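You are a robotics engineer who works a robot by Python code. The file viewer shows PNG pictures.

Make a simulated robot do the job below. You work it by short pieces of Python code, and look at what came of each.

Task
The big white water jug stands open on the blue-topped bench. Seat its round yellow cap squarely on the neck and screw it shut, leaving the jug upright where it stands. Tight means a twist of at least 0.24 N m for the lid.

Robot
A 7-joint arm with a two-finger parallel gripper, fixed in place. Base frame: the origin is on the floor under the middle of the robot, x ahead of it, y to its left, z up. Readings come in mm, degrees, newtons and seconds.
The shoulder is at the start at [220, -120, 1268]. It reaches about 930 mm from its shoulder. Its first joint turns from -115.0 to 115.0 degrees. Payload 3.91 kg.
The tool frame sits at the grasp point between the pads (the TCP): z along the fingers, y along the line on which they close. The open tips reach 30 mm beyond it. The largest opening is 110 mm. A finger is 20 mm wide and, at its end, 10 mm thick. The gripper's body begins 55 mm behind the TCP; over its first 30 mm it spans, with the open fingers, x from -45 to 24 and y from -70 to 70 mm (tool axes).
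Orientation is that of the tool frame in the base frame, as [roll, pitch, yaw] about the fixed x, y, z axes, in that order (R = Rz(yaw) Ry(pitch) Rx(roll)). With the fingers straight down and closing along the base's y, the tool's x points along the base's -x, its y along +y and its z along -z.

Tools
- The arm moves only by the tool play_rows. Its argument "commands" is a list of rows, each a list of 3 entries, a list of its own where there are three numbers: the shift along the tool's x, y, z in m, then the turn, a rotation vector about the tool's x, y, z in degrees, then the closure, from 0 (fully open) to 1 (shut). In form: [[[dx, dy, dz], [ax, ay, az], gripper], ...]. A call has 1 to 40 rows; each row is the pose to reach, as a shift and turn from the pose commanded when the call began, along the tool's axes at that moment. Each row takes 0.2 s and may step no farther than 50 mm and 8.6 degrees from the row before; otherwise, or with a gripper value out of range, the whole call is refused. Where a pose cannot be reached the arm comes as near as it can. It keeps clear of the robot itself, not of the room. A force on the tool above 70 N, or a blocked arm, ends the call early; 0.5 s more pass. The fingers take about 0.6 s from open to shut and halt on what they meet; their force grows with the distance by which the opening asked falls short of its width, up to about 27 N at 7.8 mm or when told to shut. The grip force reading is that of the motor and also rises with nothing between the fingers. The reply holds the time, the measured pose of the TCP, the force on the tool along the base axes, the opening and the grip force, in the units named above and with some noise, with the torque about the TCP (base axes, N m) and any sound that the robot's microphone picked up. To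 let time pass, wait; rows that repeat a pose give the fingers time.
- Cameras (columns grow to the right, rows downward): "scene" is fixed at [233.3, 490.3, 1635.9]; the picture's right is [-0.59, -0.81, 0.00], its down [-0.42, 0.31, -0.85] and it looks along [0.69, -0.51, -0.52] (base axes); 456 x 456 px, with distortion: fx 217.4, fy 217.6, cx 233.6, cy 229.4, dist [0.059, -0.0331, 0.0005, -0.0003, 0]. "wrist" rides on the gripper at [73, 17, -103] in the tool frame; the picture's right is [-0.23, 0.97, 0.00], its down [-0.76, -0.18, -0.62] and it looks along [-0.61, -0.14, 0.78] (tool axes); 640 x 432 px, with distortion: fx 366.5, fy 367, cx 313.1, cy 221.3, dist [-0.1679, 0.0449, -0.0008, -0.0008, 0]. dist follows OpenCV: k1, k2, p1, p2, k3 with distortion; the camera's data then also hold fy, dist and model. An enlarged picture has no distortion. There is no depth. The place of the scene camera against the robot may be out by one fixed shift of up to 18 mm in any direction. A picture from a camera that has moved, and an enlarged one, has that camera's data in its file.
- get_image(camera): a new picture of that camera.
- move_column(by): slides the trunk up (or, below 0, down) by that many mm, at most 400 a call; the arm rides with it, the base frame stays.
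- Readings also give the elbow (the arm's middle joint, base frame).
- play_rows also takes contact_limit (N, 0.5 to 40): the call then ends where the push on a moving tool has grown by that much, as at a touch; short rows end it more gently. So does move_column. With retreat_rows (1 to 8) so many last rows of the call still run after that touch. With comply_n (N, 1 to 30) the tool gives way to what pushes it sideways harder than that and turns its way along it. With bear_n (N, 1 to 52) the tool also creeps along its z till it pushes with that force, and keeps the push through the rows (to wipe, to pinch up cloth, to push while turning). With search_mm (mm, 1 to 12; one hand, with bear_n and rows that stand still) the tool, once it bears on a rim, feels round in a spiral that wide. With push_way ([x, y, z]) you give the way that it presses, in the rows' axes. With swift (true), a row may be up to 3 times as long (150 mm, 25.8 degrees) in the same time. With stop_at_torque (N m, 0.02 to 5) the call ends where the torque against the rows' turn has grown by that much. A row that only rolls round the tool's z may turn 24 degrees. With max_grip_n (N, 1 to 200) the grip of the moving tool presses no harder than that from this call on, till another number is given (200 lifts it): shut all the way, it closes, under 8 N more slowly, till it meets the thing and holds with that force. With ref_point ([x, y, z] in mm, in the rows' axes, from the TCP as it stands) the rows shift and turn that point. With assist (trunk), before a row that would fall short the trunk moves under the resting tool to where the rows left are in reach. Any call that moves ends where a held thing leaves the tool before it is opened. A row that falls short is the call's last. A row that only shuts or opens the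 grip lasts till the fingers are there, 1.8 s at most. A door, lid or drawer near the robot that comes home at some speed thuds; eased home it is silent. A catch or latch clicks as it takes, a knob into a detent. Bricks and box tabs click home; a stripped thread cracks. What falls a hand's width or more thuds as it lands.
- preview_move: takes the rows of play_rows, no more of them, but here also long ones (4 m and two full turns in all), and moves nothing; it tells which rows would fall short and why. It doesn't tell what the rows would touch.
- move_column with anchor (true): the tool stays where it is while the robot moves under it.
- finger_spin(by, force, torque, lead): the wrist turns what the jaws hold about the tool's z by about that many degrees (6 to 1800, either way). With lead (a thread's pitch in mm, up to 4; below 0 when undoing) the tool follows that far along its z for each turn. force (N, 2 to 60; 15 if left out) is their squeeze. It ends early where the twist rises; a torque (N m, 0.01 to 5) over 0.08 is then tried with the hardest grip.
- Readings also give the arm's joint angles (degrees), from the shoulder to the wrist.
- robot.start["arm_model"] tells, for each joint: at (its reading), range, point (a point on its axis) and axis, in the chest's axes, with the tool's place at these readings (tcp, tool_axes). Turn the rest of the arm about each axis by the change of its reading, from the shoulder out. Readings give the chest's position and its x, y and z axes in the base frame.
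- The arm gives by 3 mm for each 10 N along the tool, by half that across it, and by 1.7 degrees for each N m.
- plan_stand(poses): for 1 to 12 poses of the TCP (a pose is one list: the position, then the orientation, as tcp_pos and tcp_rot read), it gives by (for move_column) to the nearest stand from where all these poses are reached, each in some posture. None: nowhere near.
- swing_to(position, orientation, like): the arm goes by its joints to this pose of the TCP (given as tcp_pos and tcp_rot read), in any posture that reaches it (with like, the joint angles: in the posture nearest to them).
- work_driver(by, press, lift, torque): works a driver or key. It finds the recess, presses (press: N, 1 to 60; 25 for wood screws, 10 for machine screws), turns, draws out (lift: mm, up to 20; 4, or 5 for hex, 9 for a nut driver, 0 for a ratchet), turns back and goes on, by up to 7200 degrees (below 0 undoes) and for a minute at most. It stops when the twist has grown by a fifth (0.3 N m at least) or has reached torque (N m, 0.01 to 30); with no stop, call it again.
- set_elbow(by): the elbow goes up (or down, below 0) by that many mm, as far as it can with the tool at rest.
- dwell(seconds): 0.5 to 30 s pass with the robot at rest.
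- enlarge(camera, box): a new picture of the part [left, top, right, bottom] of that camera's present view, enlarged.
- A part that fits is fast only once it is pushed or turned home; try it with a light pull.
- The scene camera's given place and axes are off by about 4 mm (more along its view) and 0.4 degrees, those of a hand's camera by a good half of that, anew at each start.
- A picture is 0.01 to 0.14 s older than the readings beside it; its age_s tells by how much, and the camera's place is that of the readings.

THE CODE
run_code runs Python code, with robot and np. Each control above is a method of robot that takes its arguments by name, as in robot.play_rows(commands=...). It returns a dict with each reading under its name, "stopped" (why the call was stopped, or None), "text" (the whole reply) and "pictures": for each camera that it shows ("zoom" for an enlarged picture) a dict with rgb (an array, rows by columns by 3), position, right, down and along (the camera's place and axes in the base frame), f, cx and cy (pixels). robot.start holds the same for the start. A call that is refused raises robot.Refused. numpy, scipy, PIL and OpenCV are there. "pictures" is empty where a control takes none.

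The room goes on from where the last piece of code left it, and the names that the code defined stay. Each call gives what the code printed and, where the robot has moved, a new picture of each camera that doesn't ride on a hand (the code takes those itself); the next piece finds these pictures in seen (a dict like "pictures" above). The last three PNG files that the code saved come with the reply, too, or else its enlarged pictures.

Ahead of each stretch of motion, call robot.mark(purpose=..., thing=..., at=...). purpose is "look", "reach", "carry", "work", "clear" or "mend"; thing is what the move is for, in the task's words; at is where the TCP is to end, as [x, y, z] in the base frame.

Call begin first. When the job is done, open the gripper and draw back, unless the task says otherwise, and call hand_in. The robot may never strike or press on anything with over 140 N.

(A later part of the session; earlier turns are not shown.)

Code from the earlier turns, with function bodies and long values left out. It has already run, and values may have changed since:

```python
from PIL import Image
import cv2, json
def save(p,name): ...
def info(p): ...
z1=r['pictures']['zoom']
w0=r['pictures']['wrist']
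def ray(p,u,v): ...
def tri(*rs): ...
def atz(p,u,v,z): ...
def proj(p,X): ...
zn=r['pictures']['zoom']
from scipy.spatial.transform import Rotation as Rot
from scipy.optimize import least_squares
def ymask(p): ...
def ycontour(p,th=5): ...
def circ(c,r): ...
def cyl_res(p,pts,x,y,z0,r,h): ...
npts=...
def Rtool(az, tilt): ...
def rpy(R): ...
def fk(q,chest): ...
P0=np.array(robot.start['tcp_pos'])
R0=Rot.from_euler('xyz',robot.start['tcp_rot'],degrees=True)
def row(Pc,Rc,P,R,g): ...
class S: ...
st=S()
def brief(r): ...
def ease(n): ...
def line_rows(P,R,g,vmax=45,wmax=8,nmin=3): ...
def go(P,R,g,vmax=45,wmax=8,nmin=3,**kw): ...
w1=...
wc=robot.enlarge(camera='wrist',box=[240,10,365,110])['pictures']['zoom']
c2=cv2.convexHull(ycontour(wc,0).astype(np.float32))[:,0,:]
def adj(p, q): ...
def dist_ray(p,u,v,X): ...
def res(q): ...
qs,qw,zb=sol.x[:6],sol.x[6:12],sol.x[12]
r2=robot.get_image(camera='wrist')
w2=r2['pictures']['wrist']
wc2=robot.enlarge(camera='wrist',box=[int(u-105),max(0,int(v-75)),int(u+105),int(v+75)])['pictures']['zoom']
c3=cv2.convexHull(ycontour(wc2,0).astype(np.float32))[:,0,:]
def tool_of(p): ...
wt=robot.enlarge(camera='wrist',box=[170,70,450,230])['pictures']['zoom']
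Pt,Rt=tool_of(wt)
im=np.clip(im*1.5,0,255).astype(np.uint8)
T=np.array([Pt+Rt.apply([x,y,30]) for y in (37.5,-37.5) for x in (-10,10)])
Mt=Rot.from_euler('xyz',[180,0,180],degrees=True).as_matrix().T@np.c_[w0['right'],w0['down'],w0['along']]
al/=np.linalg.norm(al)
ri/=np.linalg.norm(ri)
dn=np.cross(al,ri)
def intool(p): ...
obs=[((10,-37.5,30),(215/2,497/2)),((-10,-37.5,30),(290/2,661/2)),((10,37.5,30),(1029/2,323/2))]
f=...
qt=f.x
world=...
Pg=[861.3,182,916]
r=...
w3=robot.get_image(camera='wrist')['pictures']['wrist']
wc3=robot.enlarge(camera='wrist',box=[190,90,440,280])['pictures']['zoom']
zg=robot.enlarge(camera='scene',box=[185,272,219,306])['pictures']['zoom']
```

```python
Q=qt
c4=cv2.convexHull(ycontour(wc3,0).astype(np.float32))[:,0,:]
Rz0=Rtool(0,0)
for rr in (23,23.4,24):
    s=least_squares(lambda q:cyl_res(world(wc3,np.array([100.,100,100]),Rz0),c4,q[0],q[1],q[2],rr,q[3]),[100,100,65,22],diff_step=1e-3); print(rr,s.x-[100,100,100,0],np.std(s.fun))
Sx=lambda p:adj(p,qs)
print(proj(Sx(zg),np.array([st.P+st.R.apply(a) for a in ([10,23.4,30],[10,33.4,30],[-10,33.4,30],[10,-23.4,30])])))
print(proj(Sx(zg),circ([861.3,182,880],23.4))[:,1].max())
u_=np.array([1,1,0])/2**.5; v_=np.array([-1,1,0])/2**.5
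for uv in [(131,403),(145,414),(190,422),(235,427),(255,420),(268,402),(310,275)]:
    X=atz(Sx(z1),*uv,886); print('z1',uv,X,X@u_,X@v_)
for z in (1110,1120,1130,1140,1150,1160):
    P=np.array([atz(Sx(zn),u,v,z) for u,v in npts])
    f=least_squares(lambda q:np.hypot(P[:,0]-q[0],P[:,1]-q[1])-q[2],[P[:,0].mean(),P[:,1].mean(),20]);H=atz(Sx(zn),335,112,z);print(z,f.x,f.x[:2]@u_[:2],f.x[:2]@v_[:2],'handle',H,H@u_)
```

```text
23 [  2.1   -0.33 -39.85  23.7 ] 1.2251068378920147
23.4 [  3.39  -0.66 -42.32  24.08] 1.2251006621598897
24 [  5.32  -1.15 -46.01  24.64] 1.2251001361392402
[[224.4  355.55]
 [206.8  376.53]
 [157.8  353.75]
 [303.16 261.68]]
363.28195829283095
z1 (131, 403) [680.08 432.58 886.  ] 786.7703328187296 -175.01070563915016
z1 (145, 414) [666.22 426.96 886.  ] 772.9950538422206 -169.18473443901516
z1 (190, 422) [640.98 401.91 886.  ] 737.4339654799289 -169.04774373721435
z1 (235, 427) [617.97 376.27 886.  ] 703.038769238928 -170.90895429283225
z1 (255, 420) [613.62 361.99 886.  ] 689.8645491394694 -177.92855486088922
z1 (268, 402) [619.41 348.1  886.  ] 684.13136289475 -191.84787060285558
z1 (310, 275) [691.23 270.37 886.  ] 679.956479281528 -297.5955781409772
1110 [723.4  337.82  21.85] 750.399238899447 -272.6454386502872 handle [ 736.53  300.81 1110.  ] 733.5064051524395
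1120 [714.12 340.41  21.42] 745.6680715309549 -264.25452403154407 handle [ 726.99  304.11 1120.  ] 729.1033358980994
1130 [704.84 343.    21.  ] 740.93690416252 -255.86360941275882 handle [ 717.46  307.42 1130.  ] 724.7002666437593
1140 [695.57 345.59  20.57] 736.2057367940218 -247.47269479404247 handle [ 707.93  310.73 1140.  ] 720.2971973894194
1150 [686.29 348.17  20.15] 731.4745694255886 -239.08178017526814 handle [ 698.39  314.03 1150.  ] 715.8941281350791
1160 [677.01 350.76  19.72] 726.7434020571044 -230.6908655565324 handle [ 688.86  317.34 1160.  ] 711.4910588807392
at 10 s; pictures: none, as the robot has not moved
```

```python
Pv=np.array([711,329,1224.])
robot.mark(purpose='carry',thing='yellow cap',at=Pv.tolist())
r=robot.move_column(by=200); print(r['text']); st.P=st.P+[0,0,200]
def trap(n,k=3):
    w=np.minimum(np.minimum(np.arange(1,n+1),np.arange(n,0,-1))/(k+1),1); return np.cumsum(w)/w.sum()
if not r['stopped'] and r['width']>44:
    A=st.P.copy(); B=np.array([845,198,1235.])
    rows=[row(st.P,st.R,(1-s)**2*A+2*s*(1-s)*B+s*s*Pv,Rtool(25.5+170*s,0),1) for s in trap(24)]
    pv=robot.preview_move(commands=rows)['text']; print(pv)
    if pv.startswith('every row'):
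        r=robot.play_rows(commands=rows); print(r['text']); st.P=Pv.copy(); st.R=Rtool(195.5,0)
w4=robot.get_image(camera='wrist')['pictures']['wrist']; save(w4,'w4.png')
wn=robot.enlarge(camera='wrist',box=[150,20,450,240])['pictures']['zoom']; save(wn,'wn.png')
zh=robot.enlarge(camera='scene',box=[148,255,208,315])['pictures']['zoom']; save(zh,'zh.png')
```

```text
time_s: 13.5
tcp_pos: [860.6, 183.8, 1116.7]
tcp_rot: [179.9, 0.1, -154.6]
wrist_force: [-1.0, -0.7, -0.1]
moment: [0.03, 0.01, 0.0]
width: 46.7
grip_force: 27.3
joint angles: [-24.1, 75.9, 4.7, 36.1, -5.0, 67.9, 1.7]
elbow: [563.0, 37.6, 1414.1]
trunk travel left (down, up): [-933.0, 57.0]
chest position: [222.1, 0.1, 1357.8]
chest axes: [[1.0, 0.0, -0.0013], [0.0, 1.0, 0.0001], [0.0013, -0.0001, 1.0]]
every row is in reach
time_s: 18.9
tcp_pos: [710.3, 331.4, 1225.4]
tcp_rot: [-179.8, 0.0, 15.6]
wrist_force: [0.6, -0.4, -0.5]
moment: [0.03, 0.04, -0.02]
width: 46.7
grip_force: 26.6
joint angles: [-27.7, 60.7, 34.2, 57.5, -31.4, 69.7, -137.5]
elbow: [516.4, 62.6, 1518.7]
joints allow a turn about the tool's z of: [340.0, -40.0]
trunk travel left (down, up): [-933.0, 57.0]
chest position: [221.9, 0.4, 1357.8]
chest axes: [[1.0, 0.0, -0.0011], [0.0, 1.0, -0.0001], [0.0011, 0.0001, 1.0]]
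at 19 s; pictures: scene, w4.png, wn.png, zh.png
```

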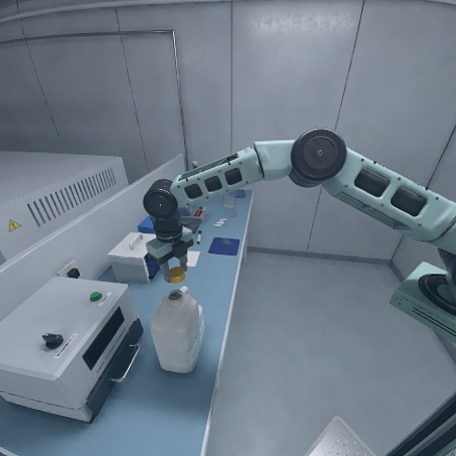

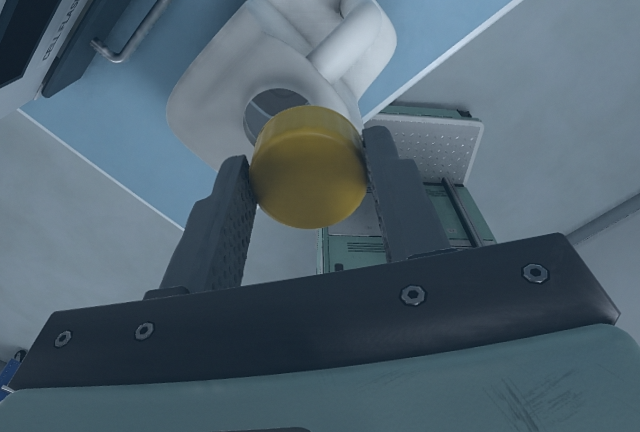

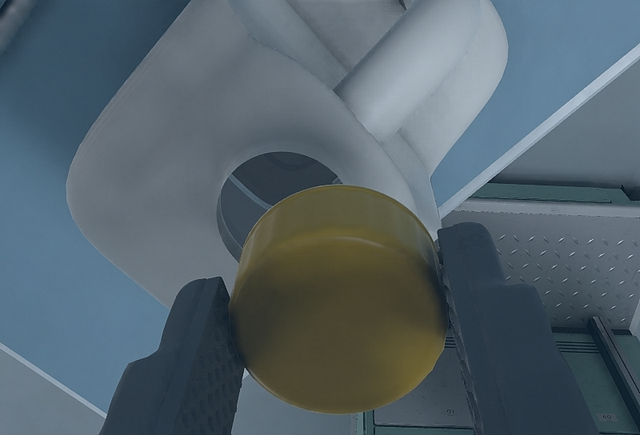

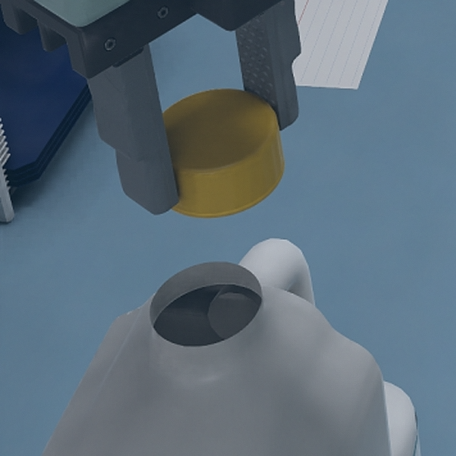

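```python
wn2=robot.enlarge(camera='wrist',box=[225,75,335,160])['pictures']['zoom']; save(wn2,'wn2.png')
zh2=robot.enlarge(camera='scene',box=[157,254,193,290])['pictures']['zoom']
Image.fromarray(np.clip(cv2.resize(zh2['rgb'],None,fx=2,fy=2,interpolation=cv2.INTER_CUBIC)*1.4,0,255).astype(np.uint8)).save('zh2.png')
wc4=robot.enlarge(camera='wrist',box=[205,92,415,240])['pictures']['zoom']
Image.fromarray(np.clip(cv2.resize(wc4['rgb'],None,fx=2,fy=2,interpolation=cv2.INTER_CUBIC)*1.4,0,255).astype(np.uint8)).save('wc4.png')
print(tool_of(wn2)[0],rpy(tool_of(wn2)[1]))
```

```text
[ 712.79  330.56 1224.65] [-179.67681734194827, -0.03562867404321114, 15.357242476467214]
at 19 s; pictures: wn2.png, zh2.png, wc4.png
```

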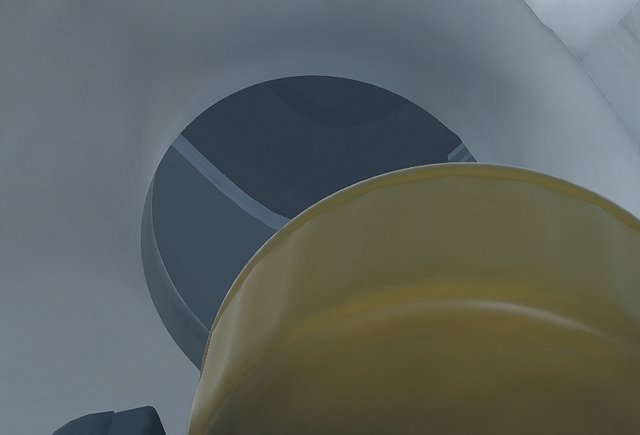

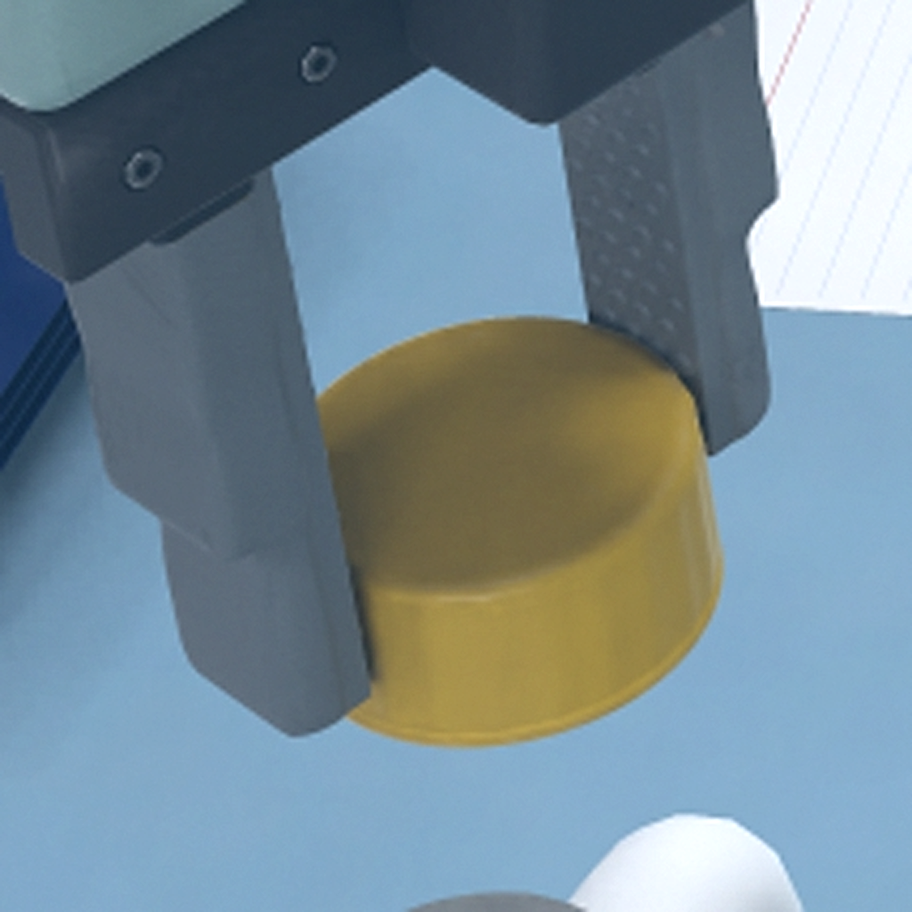

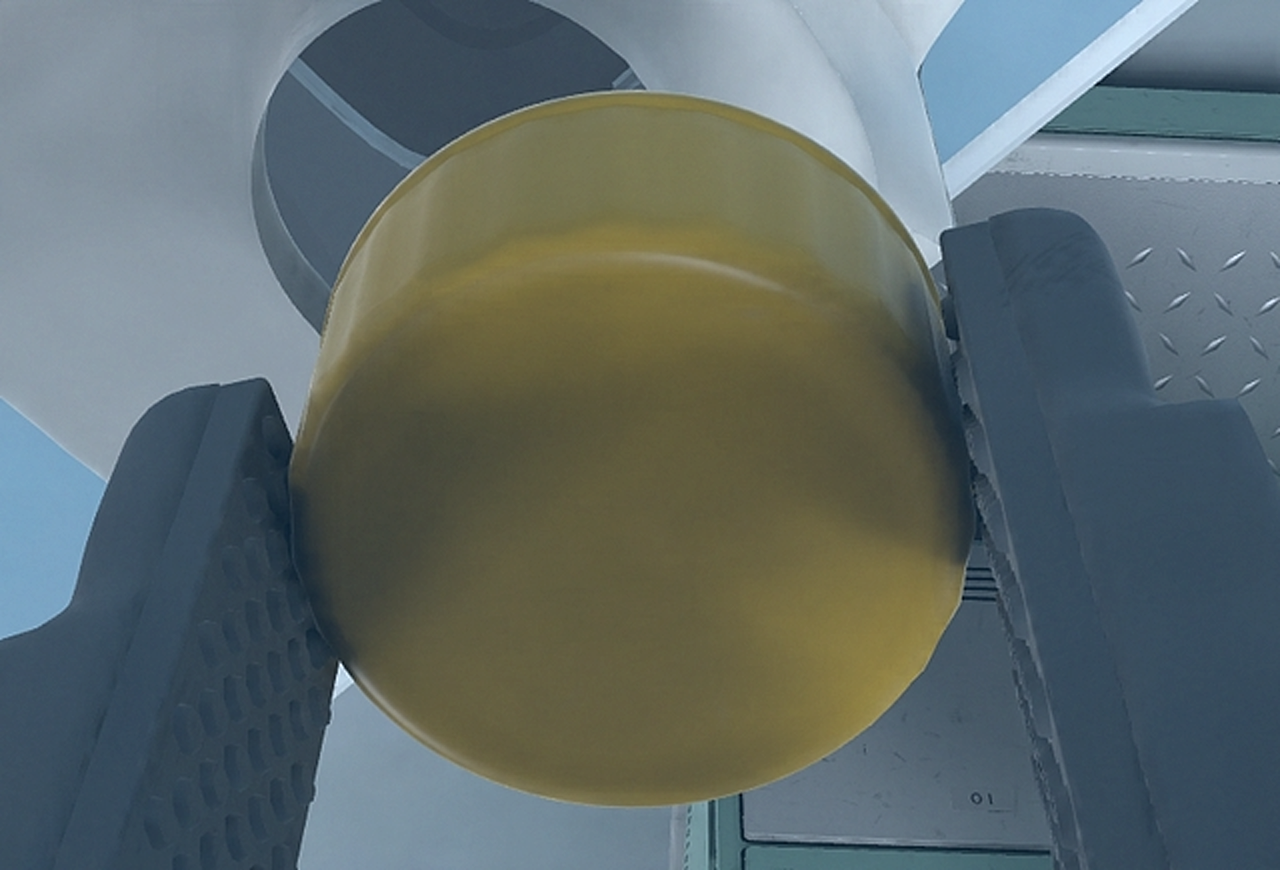

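```python
h2=lambda L:(np.array(L,float)-0.5)/2
nw=np.array([(150,187),(143,215),(141,245),(145,280),(155,310),(172,338),(197,367),(175,138),(200,113),(230,94),(265,81),(310,75),(360,81),(405,97),(435,117),(458,137)],float)
cw=h2([(335,285),(360,232),(400,182),(450,143),(520,108),(620,90),(700,98),(780,125),(850,170),(900,222),(935,285),(340,660),(400,730),(480,778),(560,800),(640,806),(720,796),(800,770),(860,733),(925,668),(962,595),(975,500),(290,470),(292,540),(315,620)])
cs_=h2([(350,718),(400,739),(470,746),(540,737),(600,716),(660,680),(700,635),(722,580),(320,397),(370,360),(440,329),(520,317),(590,324),(650,350),(690,390),(708,455),(718,520)])
def worldq(p,P,R,Q):
    o=adj(intool(p),Q); o['position']=P+R.apply(o['position'])
    for k in ('right','down','along'): o[k]=R.apply(o[k])
    return o
from scipy.spatial import ConvexHull
def hull_res(p,pts,c,r,h,ch):
    P=np.vstack([proj(p,circ(c,r)),proj(p,circ(c+[0,0,h-ch],r)),proj(p,circ(c+[0,0,h-0.3*ch],r-0.3*ch)),proj(p,circ(c+[0,0,h],r-ch))])
    E=ConvexHull(P).equations; return (pts@E[:,:2].T+E[:,2]).max(1)
def rim_res(p,pts,c,r): return np.array([np.linalg.norm(atz(p,u,v,c[2])-c)-r for u,v in pts])
def res2(q):
    a,b=q[:6],q[6:12]; c=q[12:15]; rc,h,ch=q[15:18]; n=q[18:21]; rn=q[21]; fw,fz=q[22:24]
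    Sx=lambda p:adj(p,a); W=lambda p:worldq(p,st.P,st.R,b); T=lambda *x:st.P+st.R.apply(x)
    return np.concatenate([hull_res(W(wc4),cw,c,rc,h,ch)/1.5,hull_res(Sx(zh2),cs_,c,rc,h,ch)/1.0,
      rim_res(W(wn2),nw,n,rn)/0.2,rim_res(Sx(zn),npts,n,rn)/0.2,
      dist_ray(W(wc4),*h2((265,376)),T(fw,-23.4,fz))/0.5,dist_ray(W(wc4),*h2((941,230)),T(fw,23.4,fz))/0.5,
      dist_ray(W(wt),215/2,497/2,T(fw,-37.5,fz))/0.5,dist_ray(W(wt),290/2,661/2,T(-fw,-37.5,fz))/0.5,dist_ray(W(wt),1029/2,323/2,T(fw,37.5,fz))/0.5,
      dist_ray(Sx(zh2),*h2((372,695)),T(-fw,-23.4,fz))/0.5,dist_ray(Sx(zh2),*h2((711,457)),T(-fw,23.4,fz))/0.5,
      (a[:3]-qs[:3])/4,(a[3:]-qs[3:])/0.2,b[:3]/1.5,b[3:]/0.2,[(fw-10)/0.5,(fz-30)/0.5,(ch-2.5)/1,(rc-23.5)/0.5]])
s2=least_squares(res2,np.r_[qs,qt,711,329,1188,23.4,23,2.5,693,346,1143,20.4,10,30])
sd=np.sqrt(np.diag(np.linalg.inv(s2.jac.T@s2.jac)))
print(s2.x[:12]);print('cap',s2.x[12:18],sd[12:18]);print('neck',s2.x[18:22],sd[18:22],s2.x[22:]);print(np.std(s2.fun),np.abs(s2.fun).max())
print('cap in tool',st.R.inv().apply(s2.x[12:15]-st.P),'neck-cap',s2.x[18:21]-s2.x[12:15])
```

```text
[ 6.03 -2.35 25.11 -0.06  0.08 -0.46  2.16 -0.18  1.87  0.02 -0.04 -0.07]
cap [ 709.08  328.52 1186.48   23.34   21.37    2.69] [0.25 0.2  0.65 0.13 0.48 0.66]
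neck [ 701.01  344.82 1135.06   20.72] [0.3  0.24 0.77 0.1 ] [ 9.72 29.83]
0.4852936502414994 1.4383822755198599
cap in tool [-1.98 -0.05 37.52] neck-cap [ -8.06  16.3  -51.42]
at 19 s; pictures: none, as the robot has not moved
```

```python
qa,qb=s2.x[:6],s2.x[6:12]; NECK=s2.x[18:21].copy(); capT=st.R.inv().apply(s2.x[12:15]-st.P)
Pa=st.P+(NECK-s2.x[12:15])+[0,0,5]
robot.mark(purpose='carry',thing='yellow cap',at=Pa.tolist())
r=go(Pa,st.R,1,vmax=14)
zh3=robot.enlarge(camera='scene',box=[158,272,194,308])['pictures']['zoom']
wc5=robot.enlarge(camera='wrist',box=[205,72,415,240])['pictures']['zoom']
def overlay(p,cam,circles,name,gain=1.4):
    im=np.clip(cv2.resize(p['rgb'],None,fx=2,fy=2,interpolation=cv2.INTER_CUBIC)*gain,0,255).astype(np.uint8)
    for c,rr,col in circles:
        for u,v in proj(cam,circ(c,rr))[::3]: cv2.circle(im,(int(2*u+1),int(2*v+1)),1,col,-1)
    Image.fromarray(im).save(name)
overlay(zh3,adj(zh3,qa),[(NECK,20.72,(255,0,0)),(NECK+[0,0,5],23.34,(0,255,0))],'zh3.png'); save(wc5,'wc5.png')
print(Pa,tool_of(wc5)[0])
```

```text
time_s: 20.2
tcp_pos: [704.2, 345.9, 1186.1]
tcp_rot: [-179.8, 0.0, 15.5]
wrist_force: [-0.4, -4.3, 13.0]
moment: [-0.01, 0.19, 0.08]
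width: 46.7
grip_force: 27.3
joint angles: [-29.9, 64.6, 33.2, 56.2, -32.3, 66.9, -136.0]
elbow: [521.4, 76.5, 1492.3]
joints allow a turn about the tool's z of: [340.0, -40.0]
trunk travel left (down, up): [-933.0, 57.0]
chest position: [222.7, -0.4, 1357.7]
chest axes: [[1.0, -0.0001, -0.0008], [0.0001, 1.0, 0.0003], [0.0008, -0.0003, 1.0]]
[ 702.94  345.3  1177.58] [ 703.93  346.46 1185.29]
at 20 s; pictures: scene, zh3.png, wc5.png
```

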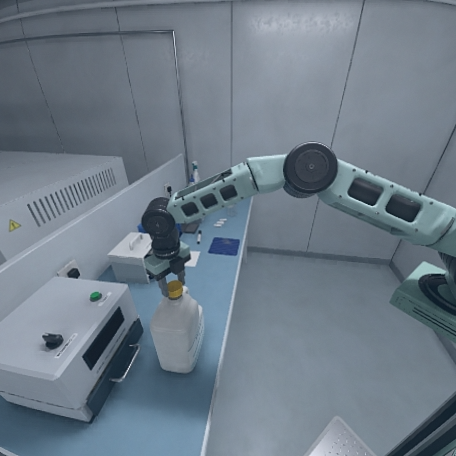

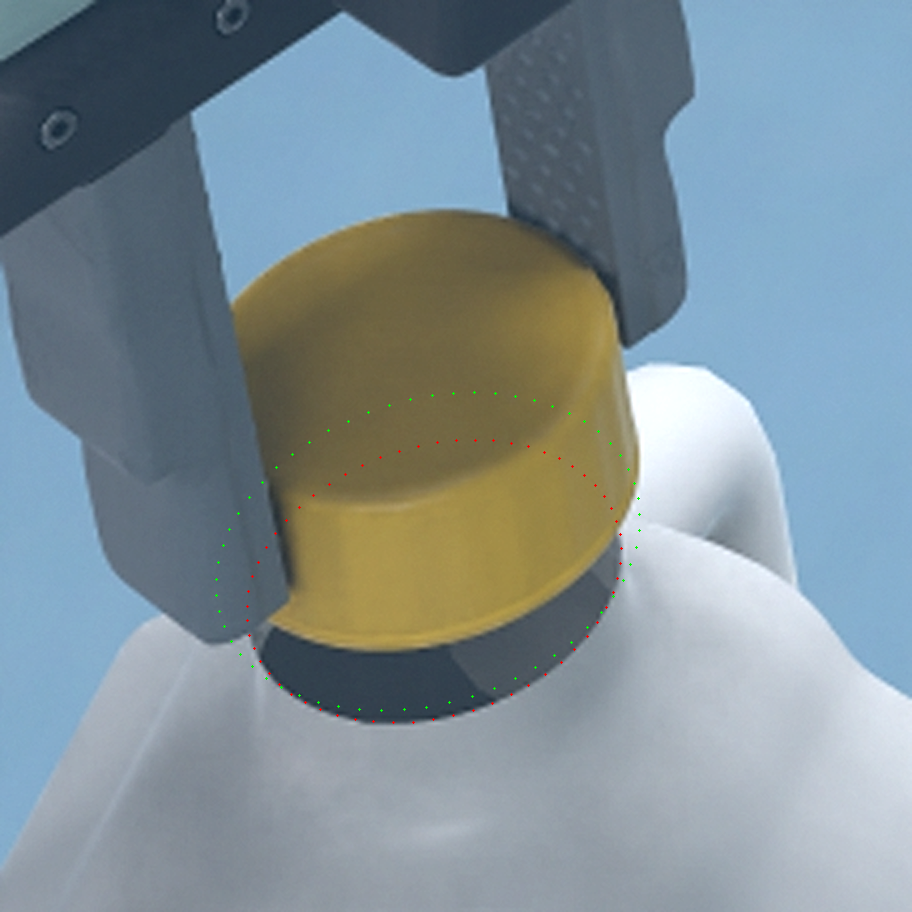

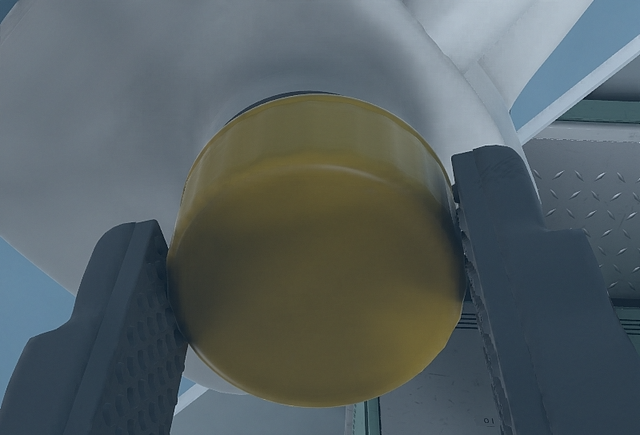

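```python
r=robot.dwell(seconds=0.5); print(r['text'])
wc6=robot.enlarge(camera='wrist',box=[205,92,415,240])['pictures']['zoom']
im=np.clip(cv2.resize(wc6['rgb'],None,fx=2,fy=2,interpolation=cv2.INTER_CUBIC)*1.4,0,255).astype(np.uint8)
for u,v in cw: cv2.circle(im,(int(2*u+1),int(2*v+1)),2,(255,0,0),-1)
Image.fromarray(im).save('wc6.png')
zh4=robot.enlarge(camera='scene',box=[158,272,194,308])['pictures']['zoom']
overlay(zh4,adj(zh4,qa),[(NECK,20.72,(255,0,0)),(np.array(r['tcp_pos'])+st.R.apply(capT),23.34,(0,255,0))],'zh4.png')
zo=robot.enlarge(camera='scene',box=[90,190,280,380])['pictures']['zoom']; save(zo,'zo.png')
```

```text
time_s: 20.7
tcp_pos: [704.2, 346.1, 1186.1]
tcp_rot: [-179.8, 0.0, 15.5]
wrist_force: [1.0, -4.2, 12.8]
mean force: [0.62, -3.99, 12.96]
moment: [-0.04, 0.16, 0.08]
width: 46.7
grip_force: 26.8
joint angles: [-29.9, 64.6, 33.2, 56.2, -32.3, 67.0, -136.0]
elbow: [519.3, 76.5, 1492.7]
trunk travel left (down, up): [-933.0, 57.0]
chest position: [222.7, -0.4, 1357.4]
chest axes: [[1.0, 0.0, -0.0008], [0.0, 1.0, 0.0003], [0.0008, -0.0003, 1.0]]
at 21 s; pictures: scene, wc6.png, zh4.png, zo.png
```

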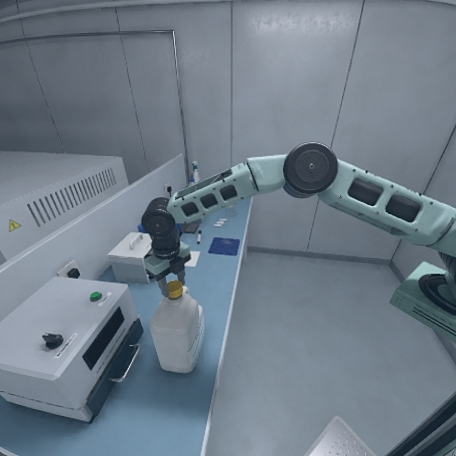

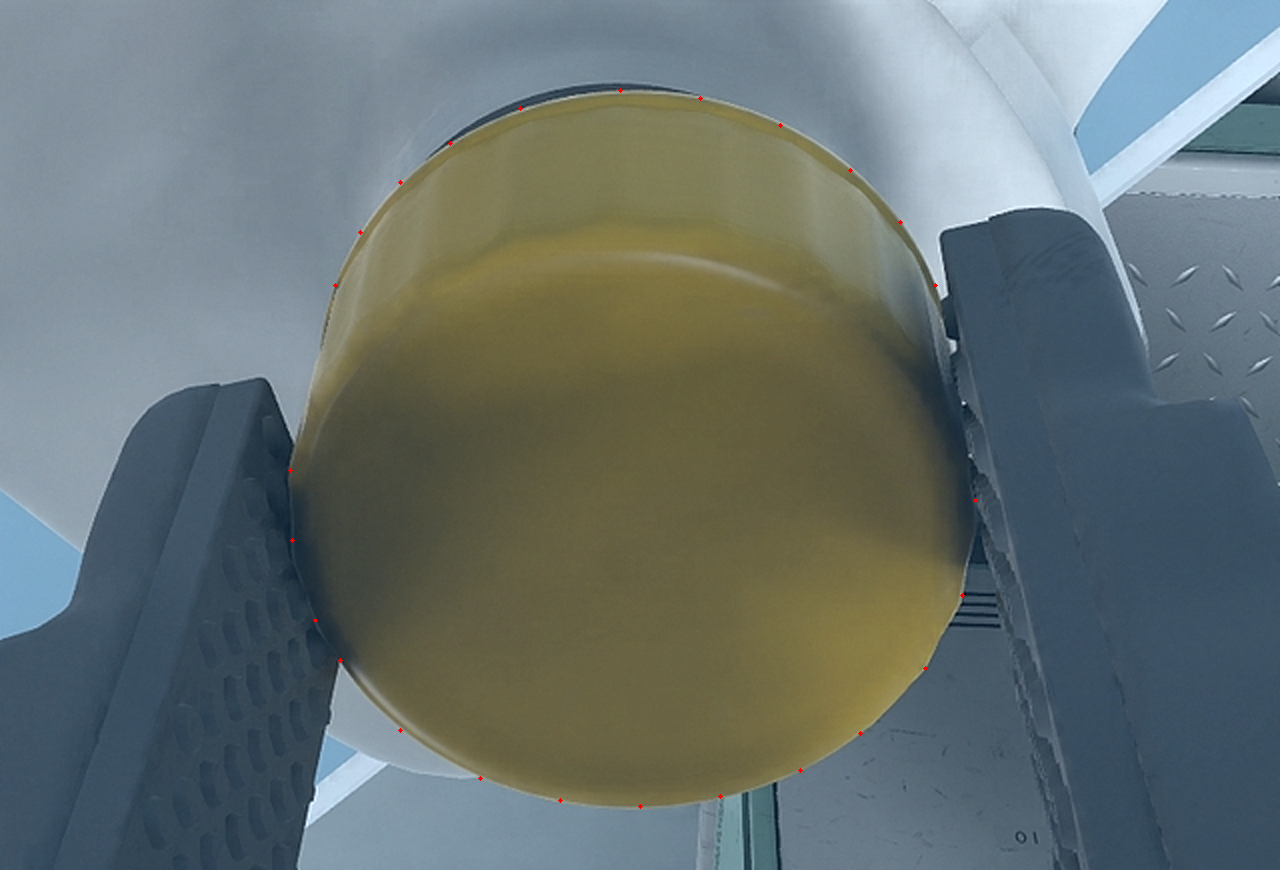

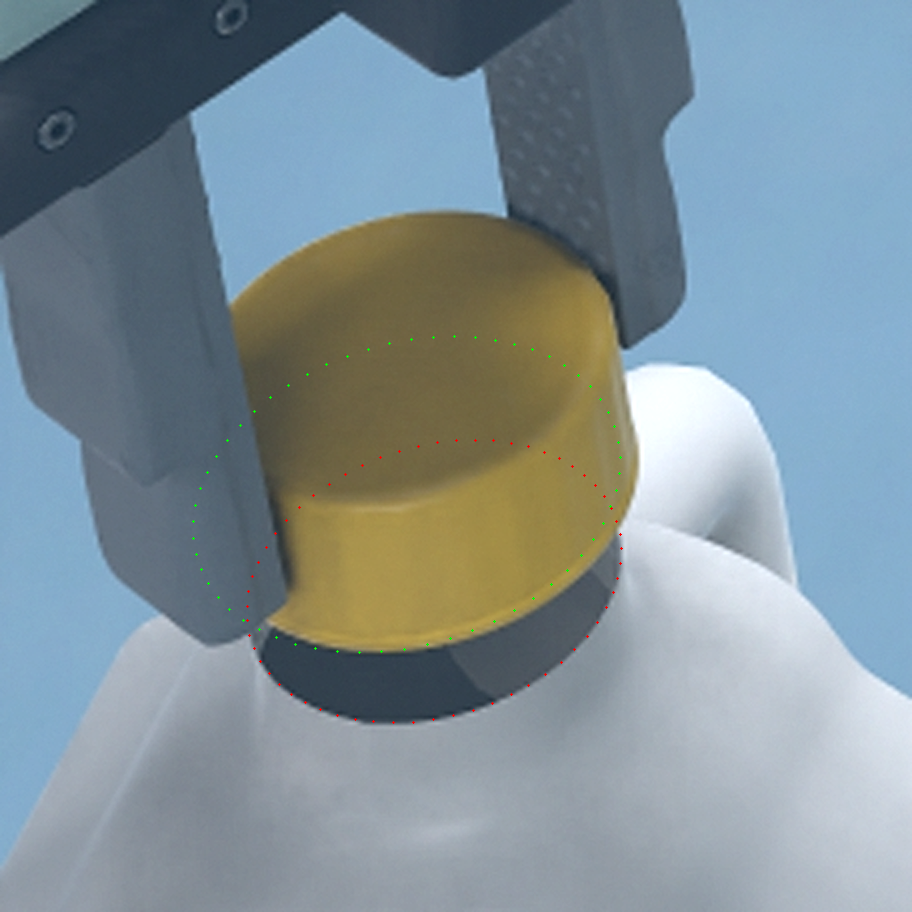

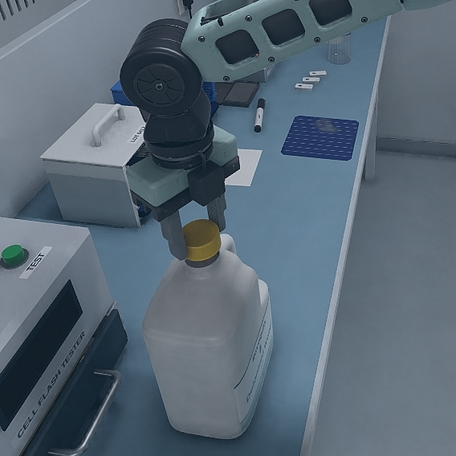

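```python
nw2=h2([(428,157),(450,138),(480,120),(520,102),(570,88),(615,83),(660,86),(695,94)])
cs2=h2([(270,623),(320,644),(380,652),(450,643),(510,622),(570,587),(615,535),(638,475),(232,302),(290,255),(360,223),(440,211),(508,217),(570,244),(610,290),(627,350),(635,420)])
def res3(q):
    a,b=q[:6],q[6:12]; c=q[12:15]; rc,h,ch=q[15:18]; n=q[18:21]; rn=q[21]; d=q[24:27]
    keep=st.P; st.P=Pv; e=res2(q[:24]); st.P=keep
    return np.concatenate([e,hull_res(adj(zh4,a),cs2,c+d,rc,h,ch),rim_res(worldq(wc6,Pv+d,st.R,b),nw2,n,rn)/0.2,(d-np.array([704.1-711.5,346.1-331,1185.8-1225]))/1.0])
s3=least_squares(res3,np.r_[s2.x,-7,15,-39]); print(s3.x[12:],np.abs(s3.fun).max())
print('cap-neck',s3.x[12:15]+s3.x[24:27]-s3.x[18:21],'cap in tool',st.R.inv().apply(s3.x[12:15]-Pv))
print(fk([-27.7, 60.7, 34.2, 57.5, -31.4, 69.7, -137.5],np.array([221.9,0.4,1357.8]))[0],fk(r['joint angles'],np.array(r['chest position']))[0])
```

```text
[ 709.06  328.5  1186.46   23.39   21.24    2.52  701.02  344.76 1135.12
   20.71    9.75   29.82   -6.62   14.74  -39.28] 1.5479718567232794
cap-neck [ 1.42 -1.52 12.07] cap in tool [-2.01 -0.04 37.54]
[ 710.28  330.7  1226.26] [ 703.96  346.43 1185.63]
at 21 s; pictures: none, as the robot has not moved
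```

```python
Pb=st.P+[-0.3,0.3,7.5]
robot.mark(purpose='mend',thing='yellow cap',at=Pb.tolist())
r=go(Pb,st.R,1,vmax=10,nmin=2)
qa,qb=s3.x[:6],s3.x[6:12]; NECK=s3.x[18:21].copy(); rc,hc,chc=s3.x[15:18]
zh5=robot.enlarge(camera='scene',box=[158,272,194,308])['pictures']['zoom']
overlay(zh5,adj(zh5,qa),[(NECK,20.72,(255,0,0)),(NECK+[0,0,12.07+r['tcp_pos'][2]-1186.1],rc,(0,255,0))],'zh5.png')
wc7=robot.enlarge(camera='wrist',box=[205,92,415,240])['pictures']['zoom']
overlay(wc7,worldq(wc7,NECK+[0,0,12.07+r['tcp_pos'][2]-1186.1]-st.R.apply(capT),st.R,qb),[(NECK,20.72,(255,0,0))],'wc7.png')
```

```text
time_s: 21.5
tcp_pos: [701.1, 348.1, 1185.2]
tcp_rot: [-179.8, 0.0, 15.5]
wrist_force: [0.0, -0.1, -0.2]
moment: [0.02, -0.01, -0.02]
width: 46.7
grip_force: 26.5
joint angles: [-30.1, 64.3, 33.2, 56.5, -32.3, 66.9, -135.7]
elbow: [515.4, 78.6, 1494.9]
joints allow a turn about the tool's z of: [340.0, -40.0]
trunk travel left (down, up): [-933.0, 57.0]
chest position: [221.2, 0.6, 1357.4]
chest axes: [[1.0, 0.0001, -0.0011], [-0.0001, 1.0, -0.0002], [0.0011, 0.0002, 1.0]]
at 22 s; pictures: scene, zh5.png, wc7.png
```

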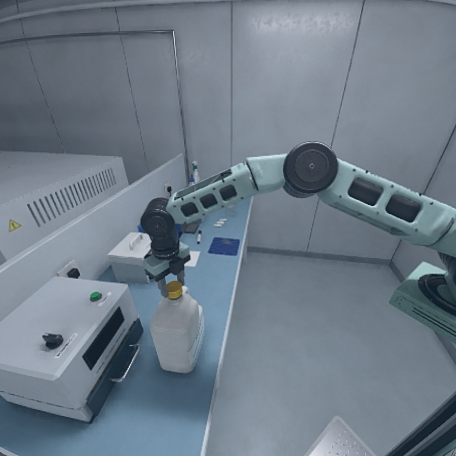

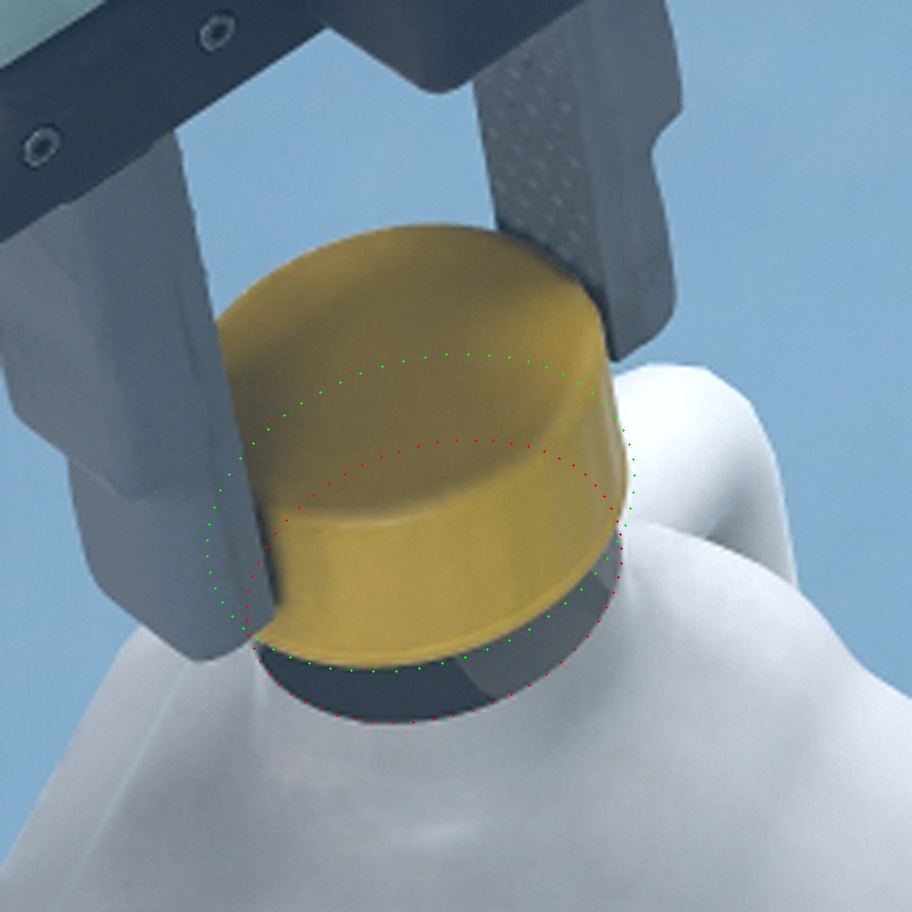

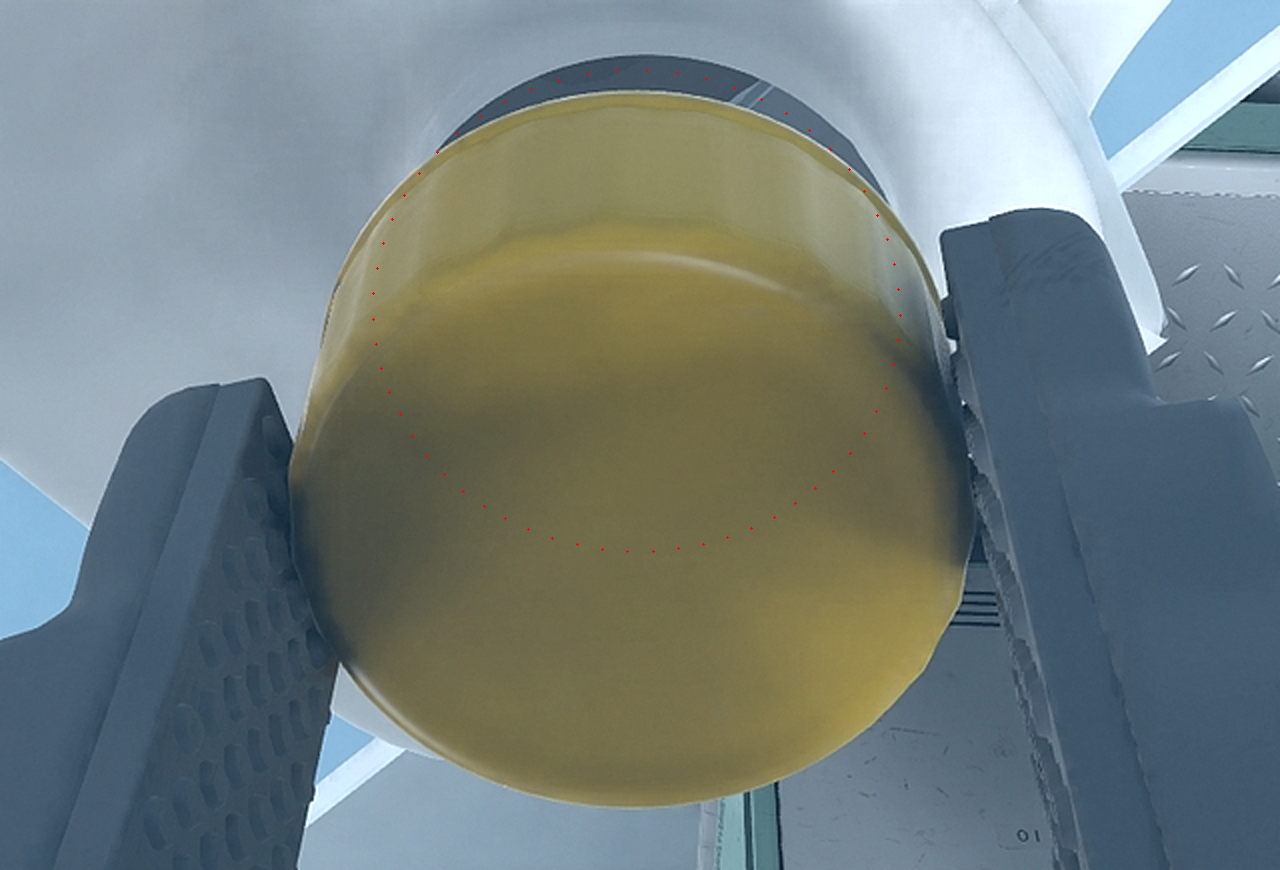

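```python
nw3=h2([(438,150),(480,107),(530,79),(590,59),(650,54),(710,62),(770,83),(820,118),(860,160),(886,200)])
cs3=h2([(256,638),(310,661),(370,668),(440,659),(500,637),(560,602),(605,550),(628,485),(218,319),(280,270),(350,238),(435,223),(497,229),(560,256),(600,302),(612,362),(624,440)])
f=least_squares(lambda d:np.r_[hull_res(adj(zh5,qa),cs3,NECK+d,rc,hc,chc),rim_res(worldq(wc7,NECK+d-st.R.apply(capT),st.R,qb),nw3,NECK,20.71)/0.2],[0,0,11.]); off=f.x; print(off,np.std(f.fun))
dxy=-np.array([off[0],off[1],0])*0.85
robot.mark(purpose='carry',thing='yellow cap',at=(st.P+dxy+[0,0,-8]).tolist())
rw=row(st.P,st.R,st.P+dxy,st.R,1)
r=robot.play_rows(commands=[rw]*6,bear_n=8); print(r['text']); st.P=st.P+dxy
zh6=robot.enlarge(camera='scene',box=[158,272,194,308])['pictures']['zoom']
overlay(zh6,adj(zh6,qa),[(NECK,20.72,(255,0,0)),(NECK+[0,0,12.07+r['tcp_pos'][2]-1186.1],rc,(0,255,0))],'zh6.png')
wc8=robot.enlarge(camera='wrist',box=[205,92,415,240])['pictures']['zoom']
im=wc8['rgb'].copy()
for u,v in cw: cv2.circle(im,(int(u+.5),int(v+.5)),1,(255,0,0),-1)
Image.fromarray(im).save('wc8.png')
```

```text
[-0.59  0.6  12.79] 0.6604721853787561
time_s: 23.0
tcp_pos: [701.7, 347.6, 1170.4]
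tcp_rot: [-179.9, 0.0, 15.5]
wrist_force: [0.2, 0.1, 6.5]
mean force: [0.11, 0.35, 0.78]
moment: [-0.1, 0.02, 0.02]
width: 46.7
grip_force: 26.9
joint angles: [-30.2, 65.6, 32.7, 56.6, -32.7, 65.5, -135.5]
elbow: [521.0, 76.2, 1486.1]
joints allow a turn about the tool's z of: [340.0, -40.0]
trunk travel left (down, up): [-933.0, 57.0]
chest position: [221.0, 0.4, 1357.7]
chest axes: [[1.0, 0.0, -0.001], [0.0, 1.0, -0.0001], [0.001, 0.0001, 1.0]]
at 23 s; pictures: scene, zh6.png, wc8.png
```

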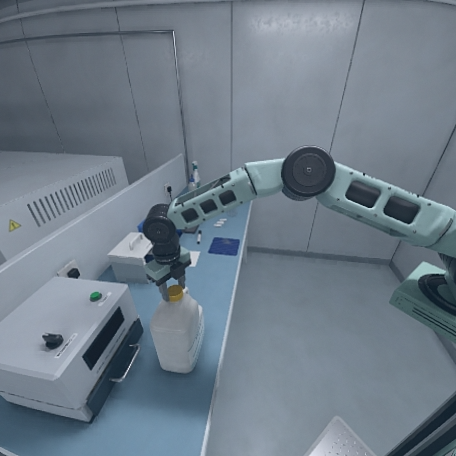

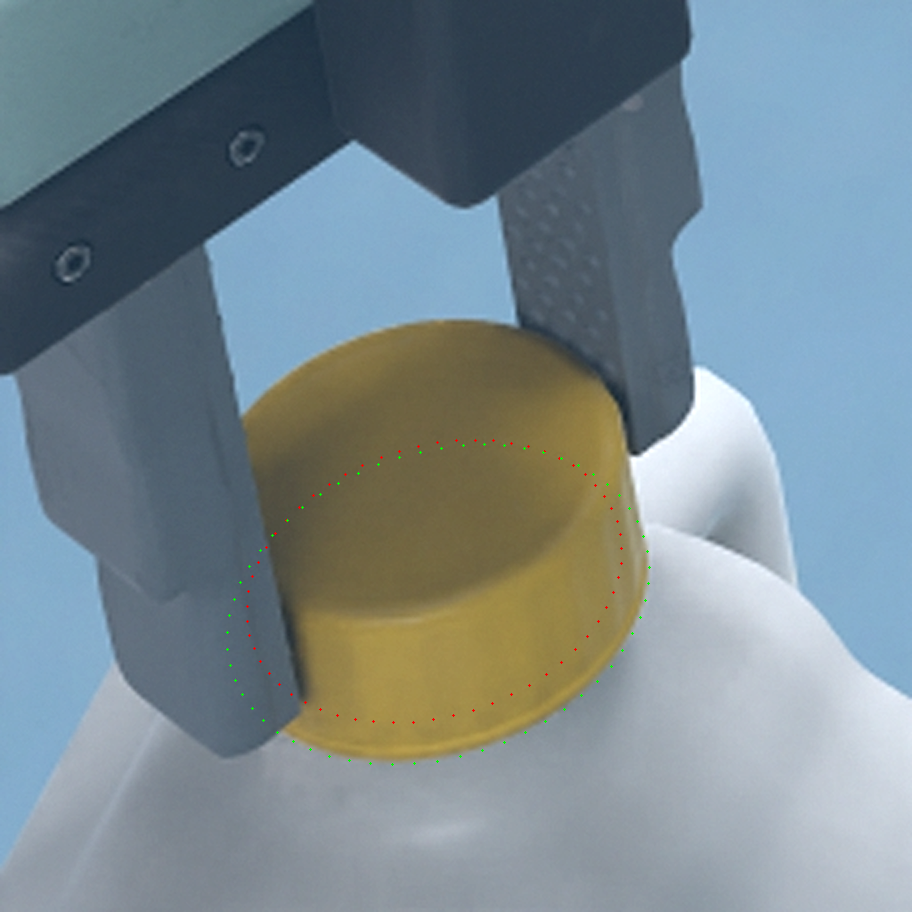

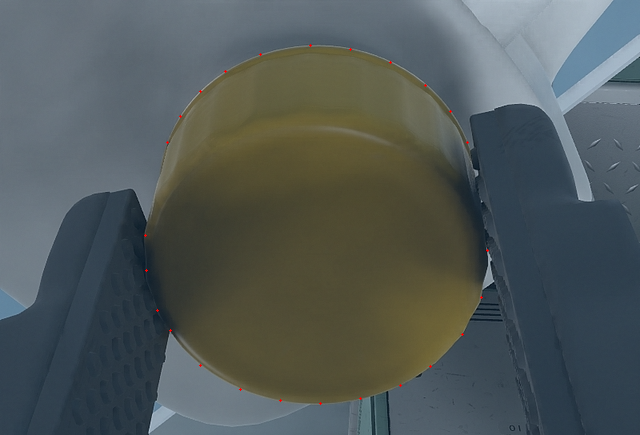

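```python
zj0=robot.enlarge(camera='scene',box=[135,270,235,380])['pictures']['zoom']
REF=[-1.7,0,37]
robot.mark(purpose='work',thing='yellow cap',at=[701,346,1168])
ang=np.cumsum([4]+[8]*39)
r=robot.play_rows(commands=[[[0,0,0],[0,0,float(a)],1] for a in ang],bear_n=10,stop_at_torque=0.22,ref_point=REF); print(r['text'])
def check(tag):
    zj=robot.enlarge(camera='scene',box=[135,270,235,380])['pictures']['zoom']
    Image.fromarray(np.hstack([z1['rgb'],zj['rgb']])).save(f'zj_{tag}.png')
    z=robot.enlarge(camera='scene',box=[158,272,194,308])['pictures']['zoom']
    overlay(z,adj(z,qa),[(NECK+[0,0,-3],rc,(0,255,0))],f'zh_{tag}.png')
    w=robot.get_image(camera='wrist')['pictures']['wrist']; save(w,f'w_{tag}.png'); return zj,z,w
ck1=check('t1')
```

```text
time_s: 30.3
tcp_pos: [699.3, 349.0, 1165.9]
tcp_rot: [-179.9, 0.1, 119.5]
wrist_force: [0.5, 0.4, 0.1]
moment: [0.02, -0.03, -0.29]
width: 46.7
grip_force: 27.4
joint angles: [-52.5, 63.0, -18.0, 57.1, 18.0, 62.2, 96.0]
elbow: [444.6, 156.0, 1499.7]
joints allow a turn about the tool's z of: [90.0, -300.0]
trunk travel left (down, up): [-933.0, 57.0]
chest position: [221.1, 0.6, 1357.3]
chest axes: [[1.0, 0.0, -0.001], [0.0, 1.0, -0.0002], [0.001, 0.0002, 1.0]]
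stopped in row 34: the torque grew by the amount asked; the commanded pose is now the measured one
at 30 s; pictures: scene, zj_t1.png, zh_t1.png, w_t1.png
```

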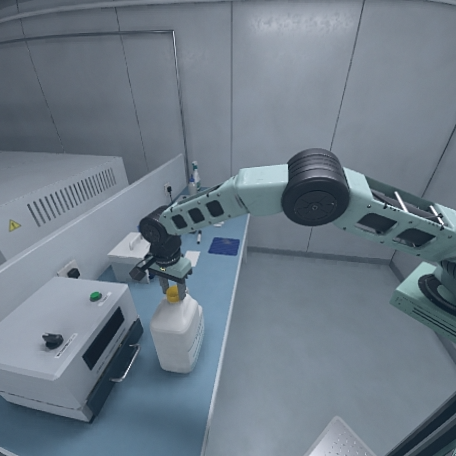

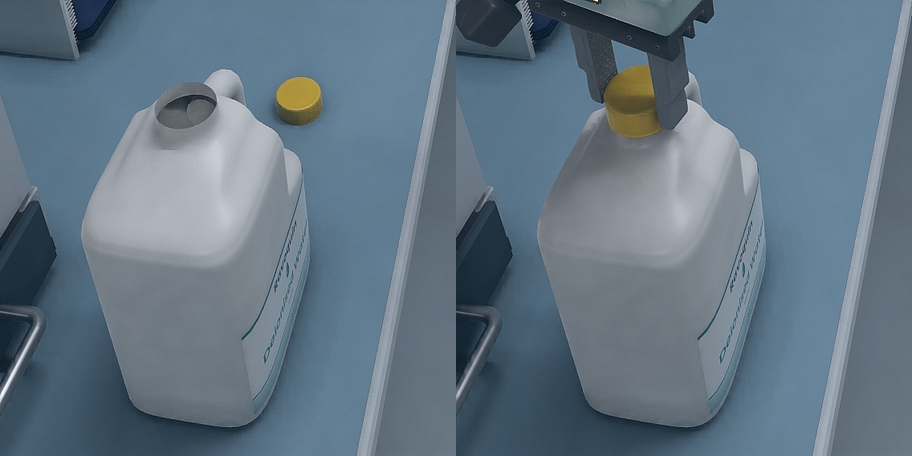

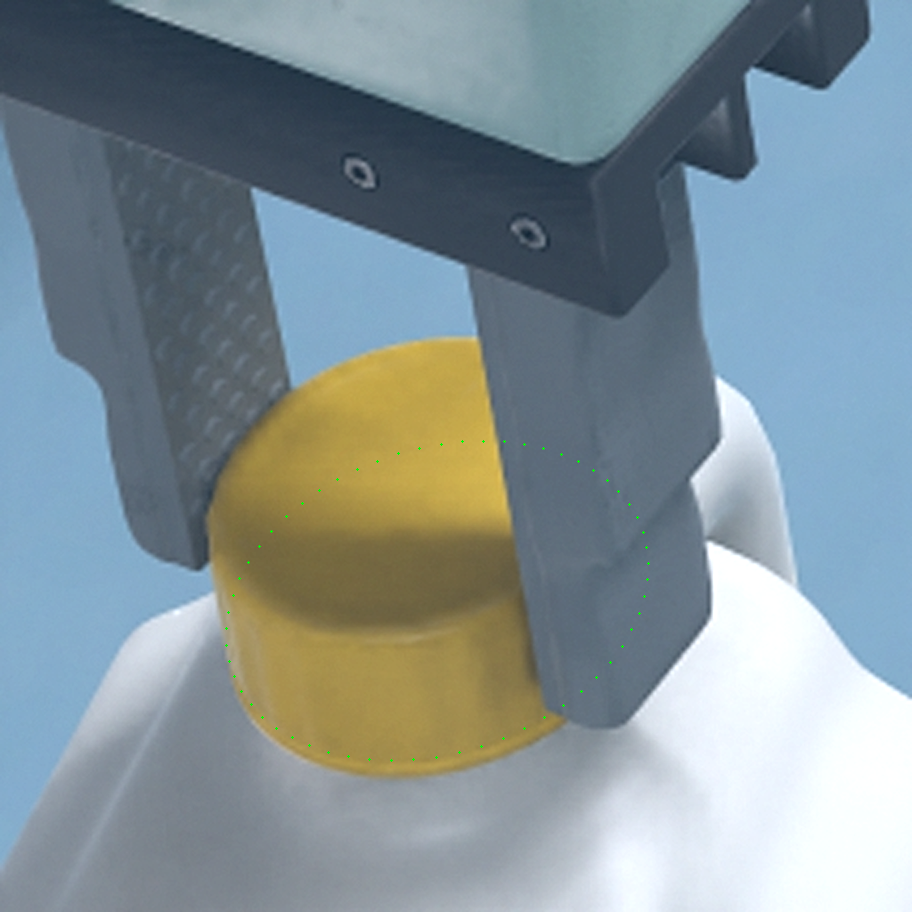

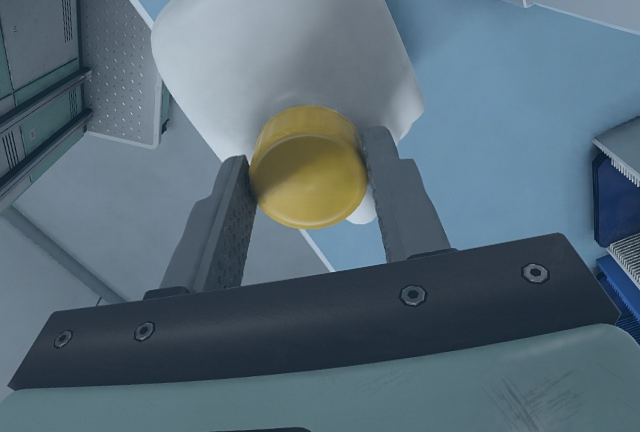

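```python
robot.mark(purpose='work',thing='yellow cap',at=[699,349,1166])
r=robot.play_rows(commands=[[[0,0,0],[0,0,float(a)],1] for a in (0.5,1.5,2.5,3.5,4.5,5)],bear_n=10,stop_at_torque=0.75,ref_point=REF); print(r['text'])
ck2=check('t2')
```

```text
time_s: 32.1
tcp_pos: [699.5, 349.0, 1165.9]
tcp_rot: [-179.9, 0.2, 115.8]
wrist_force: [-1.1, -0.5, 8.9]
moment: [-0.06, 0.05, 0.36]
width: 46.7
grip_force: 27.1
joint angles: [-52.7, 63.3, -18.7, 56.8, 18.8, 62.4, 99.3]
elbow: [447.0, 154.6, 1495.9]
joints allow a turn about the tool's z of: [80.0, -300.0]
trunk travel left (down, up): [-933.0, 57.0]
chest position: [220.7, 0.3, 1357.7]
chest axes: [[1.0, 0.0, -0.0007], [0.0, 1.0, 0.0], [0.0007, 0.0, 1.0]]
at 32 s; pictures: scene, zj_t2.png, zh_t2.png, w_t2.png
```

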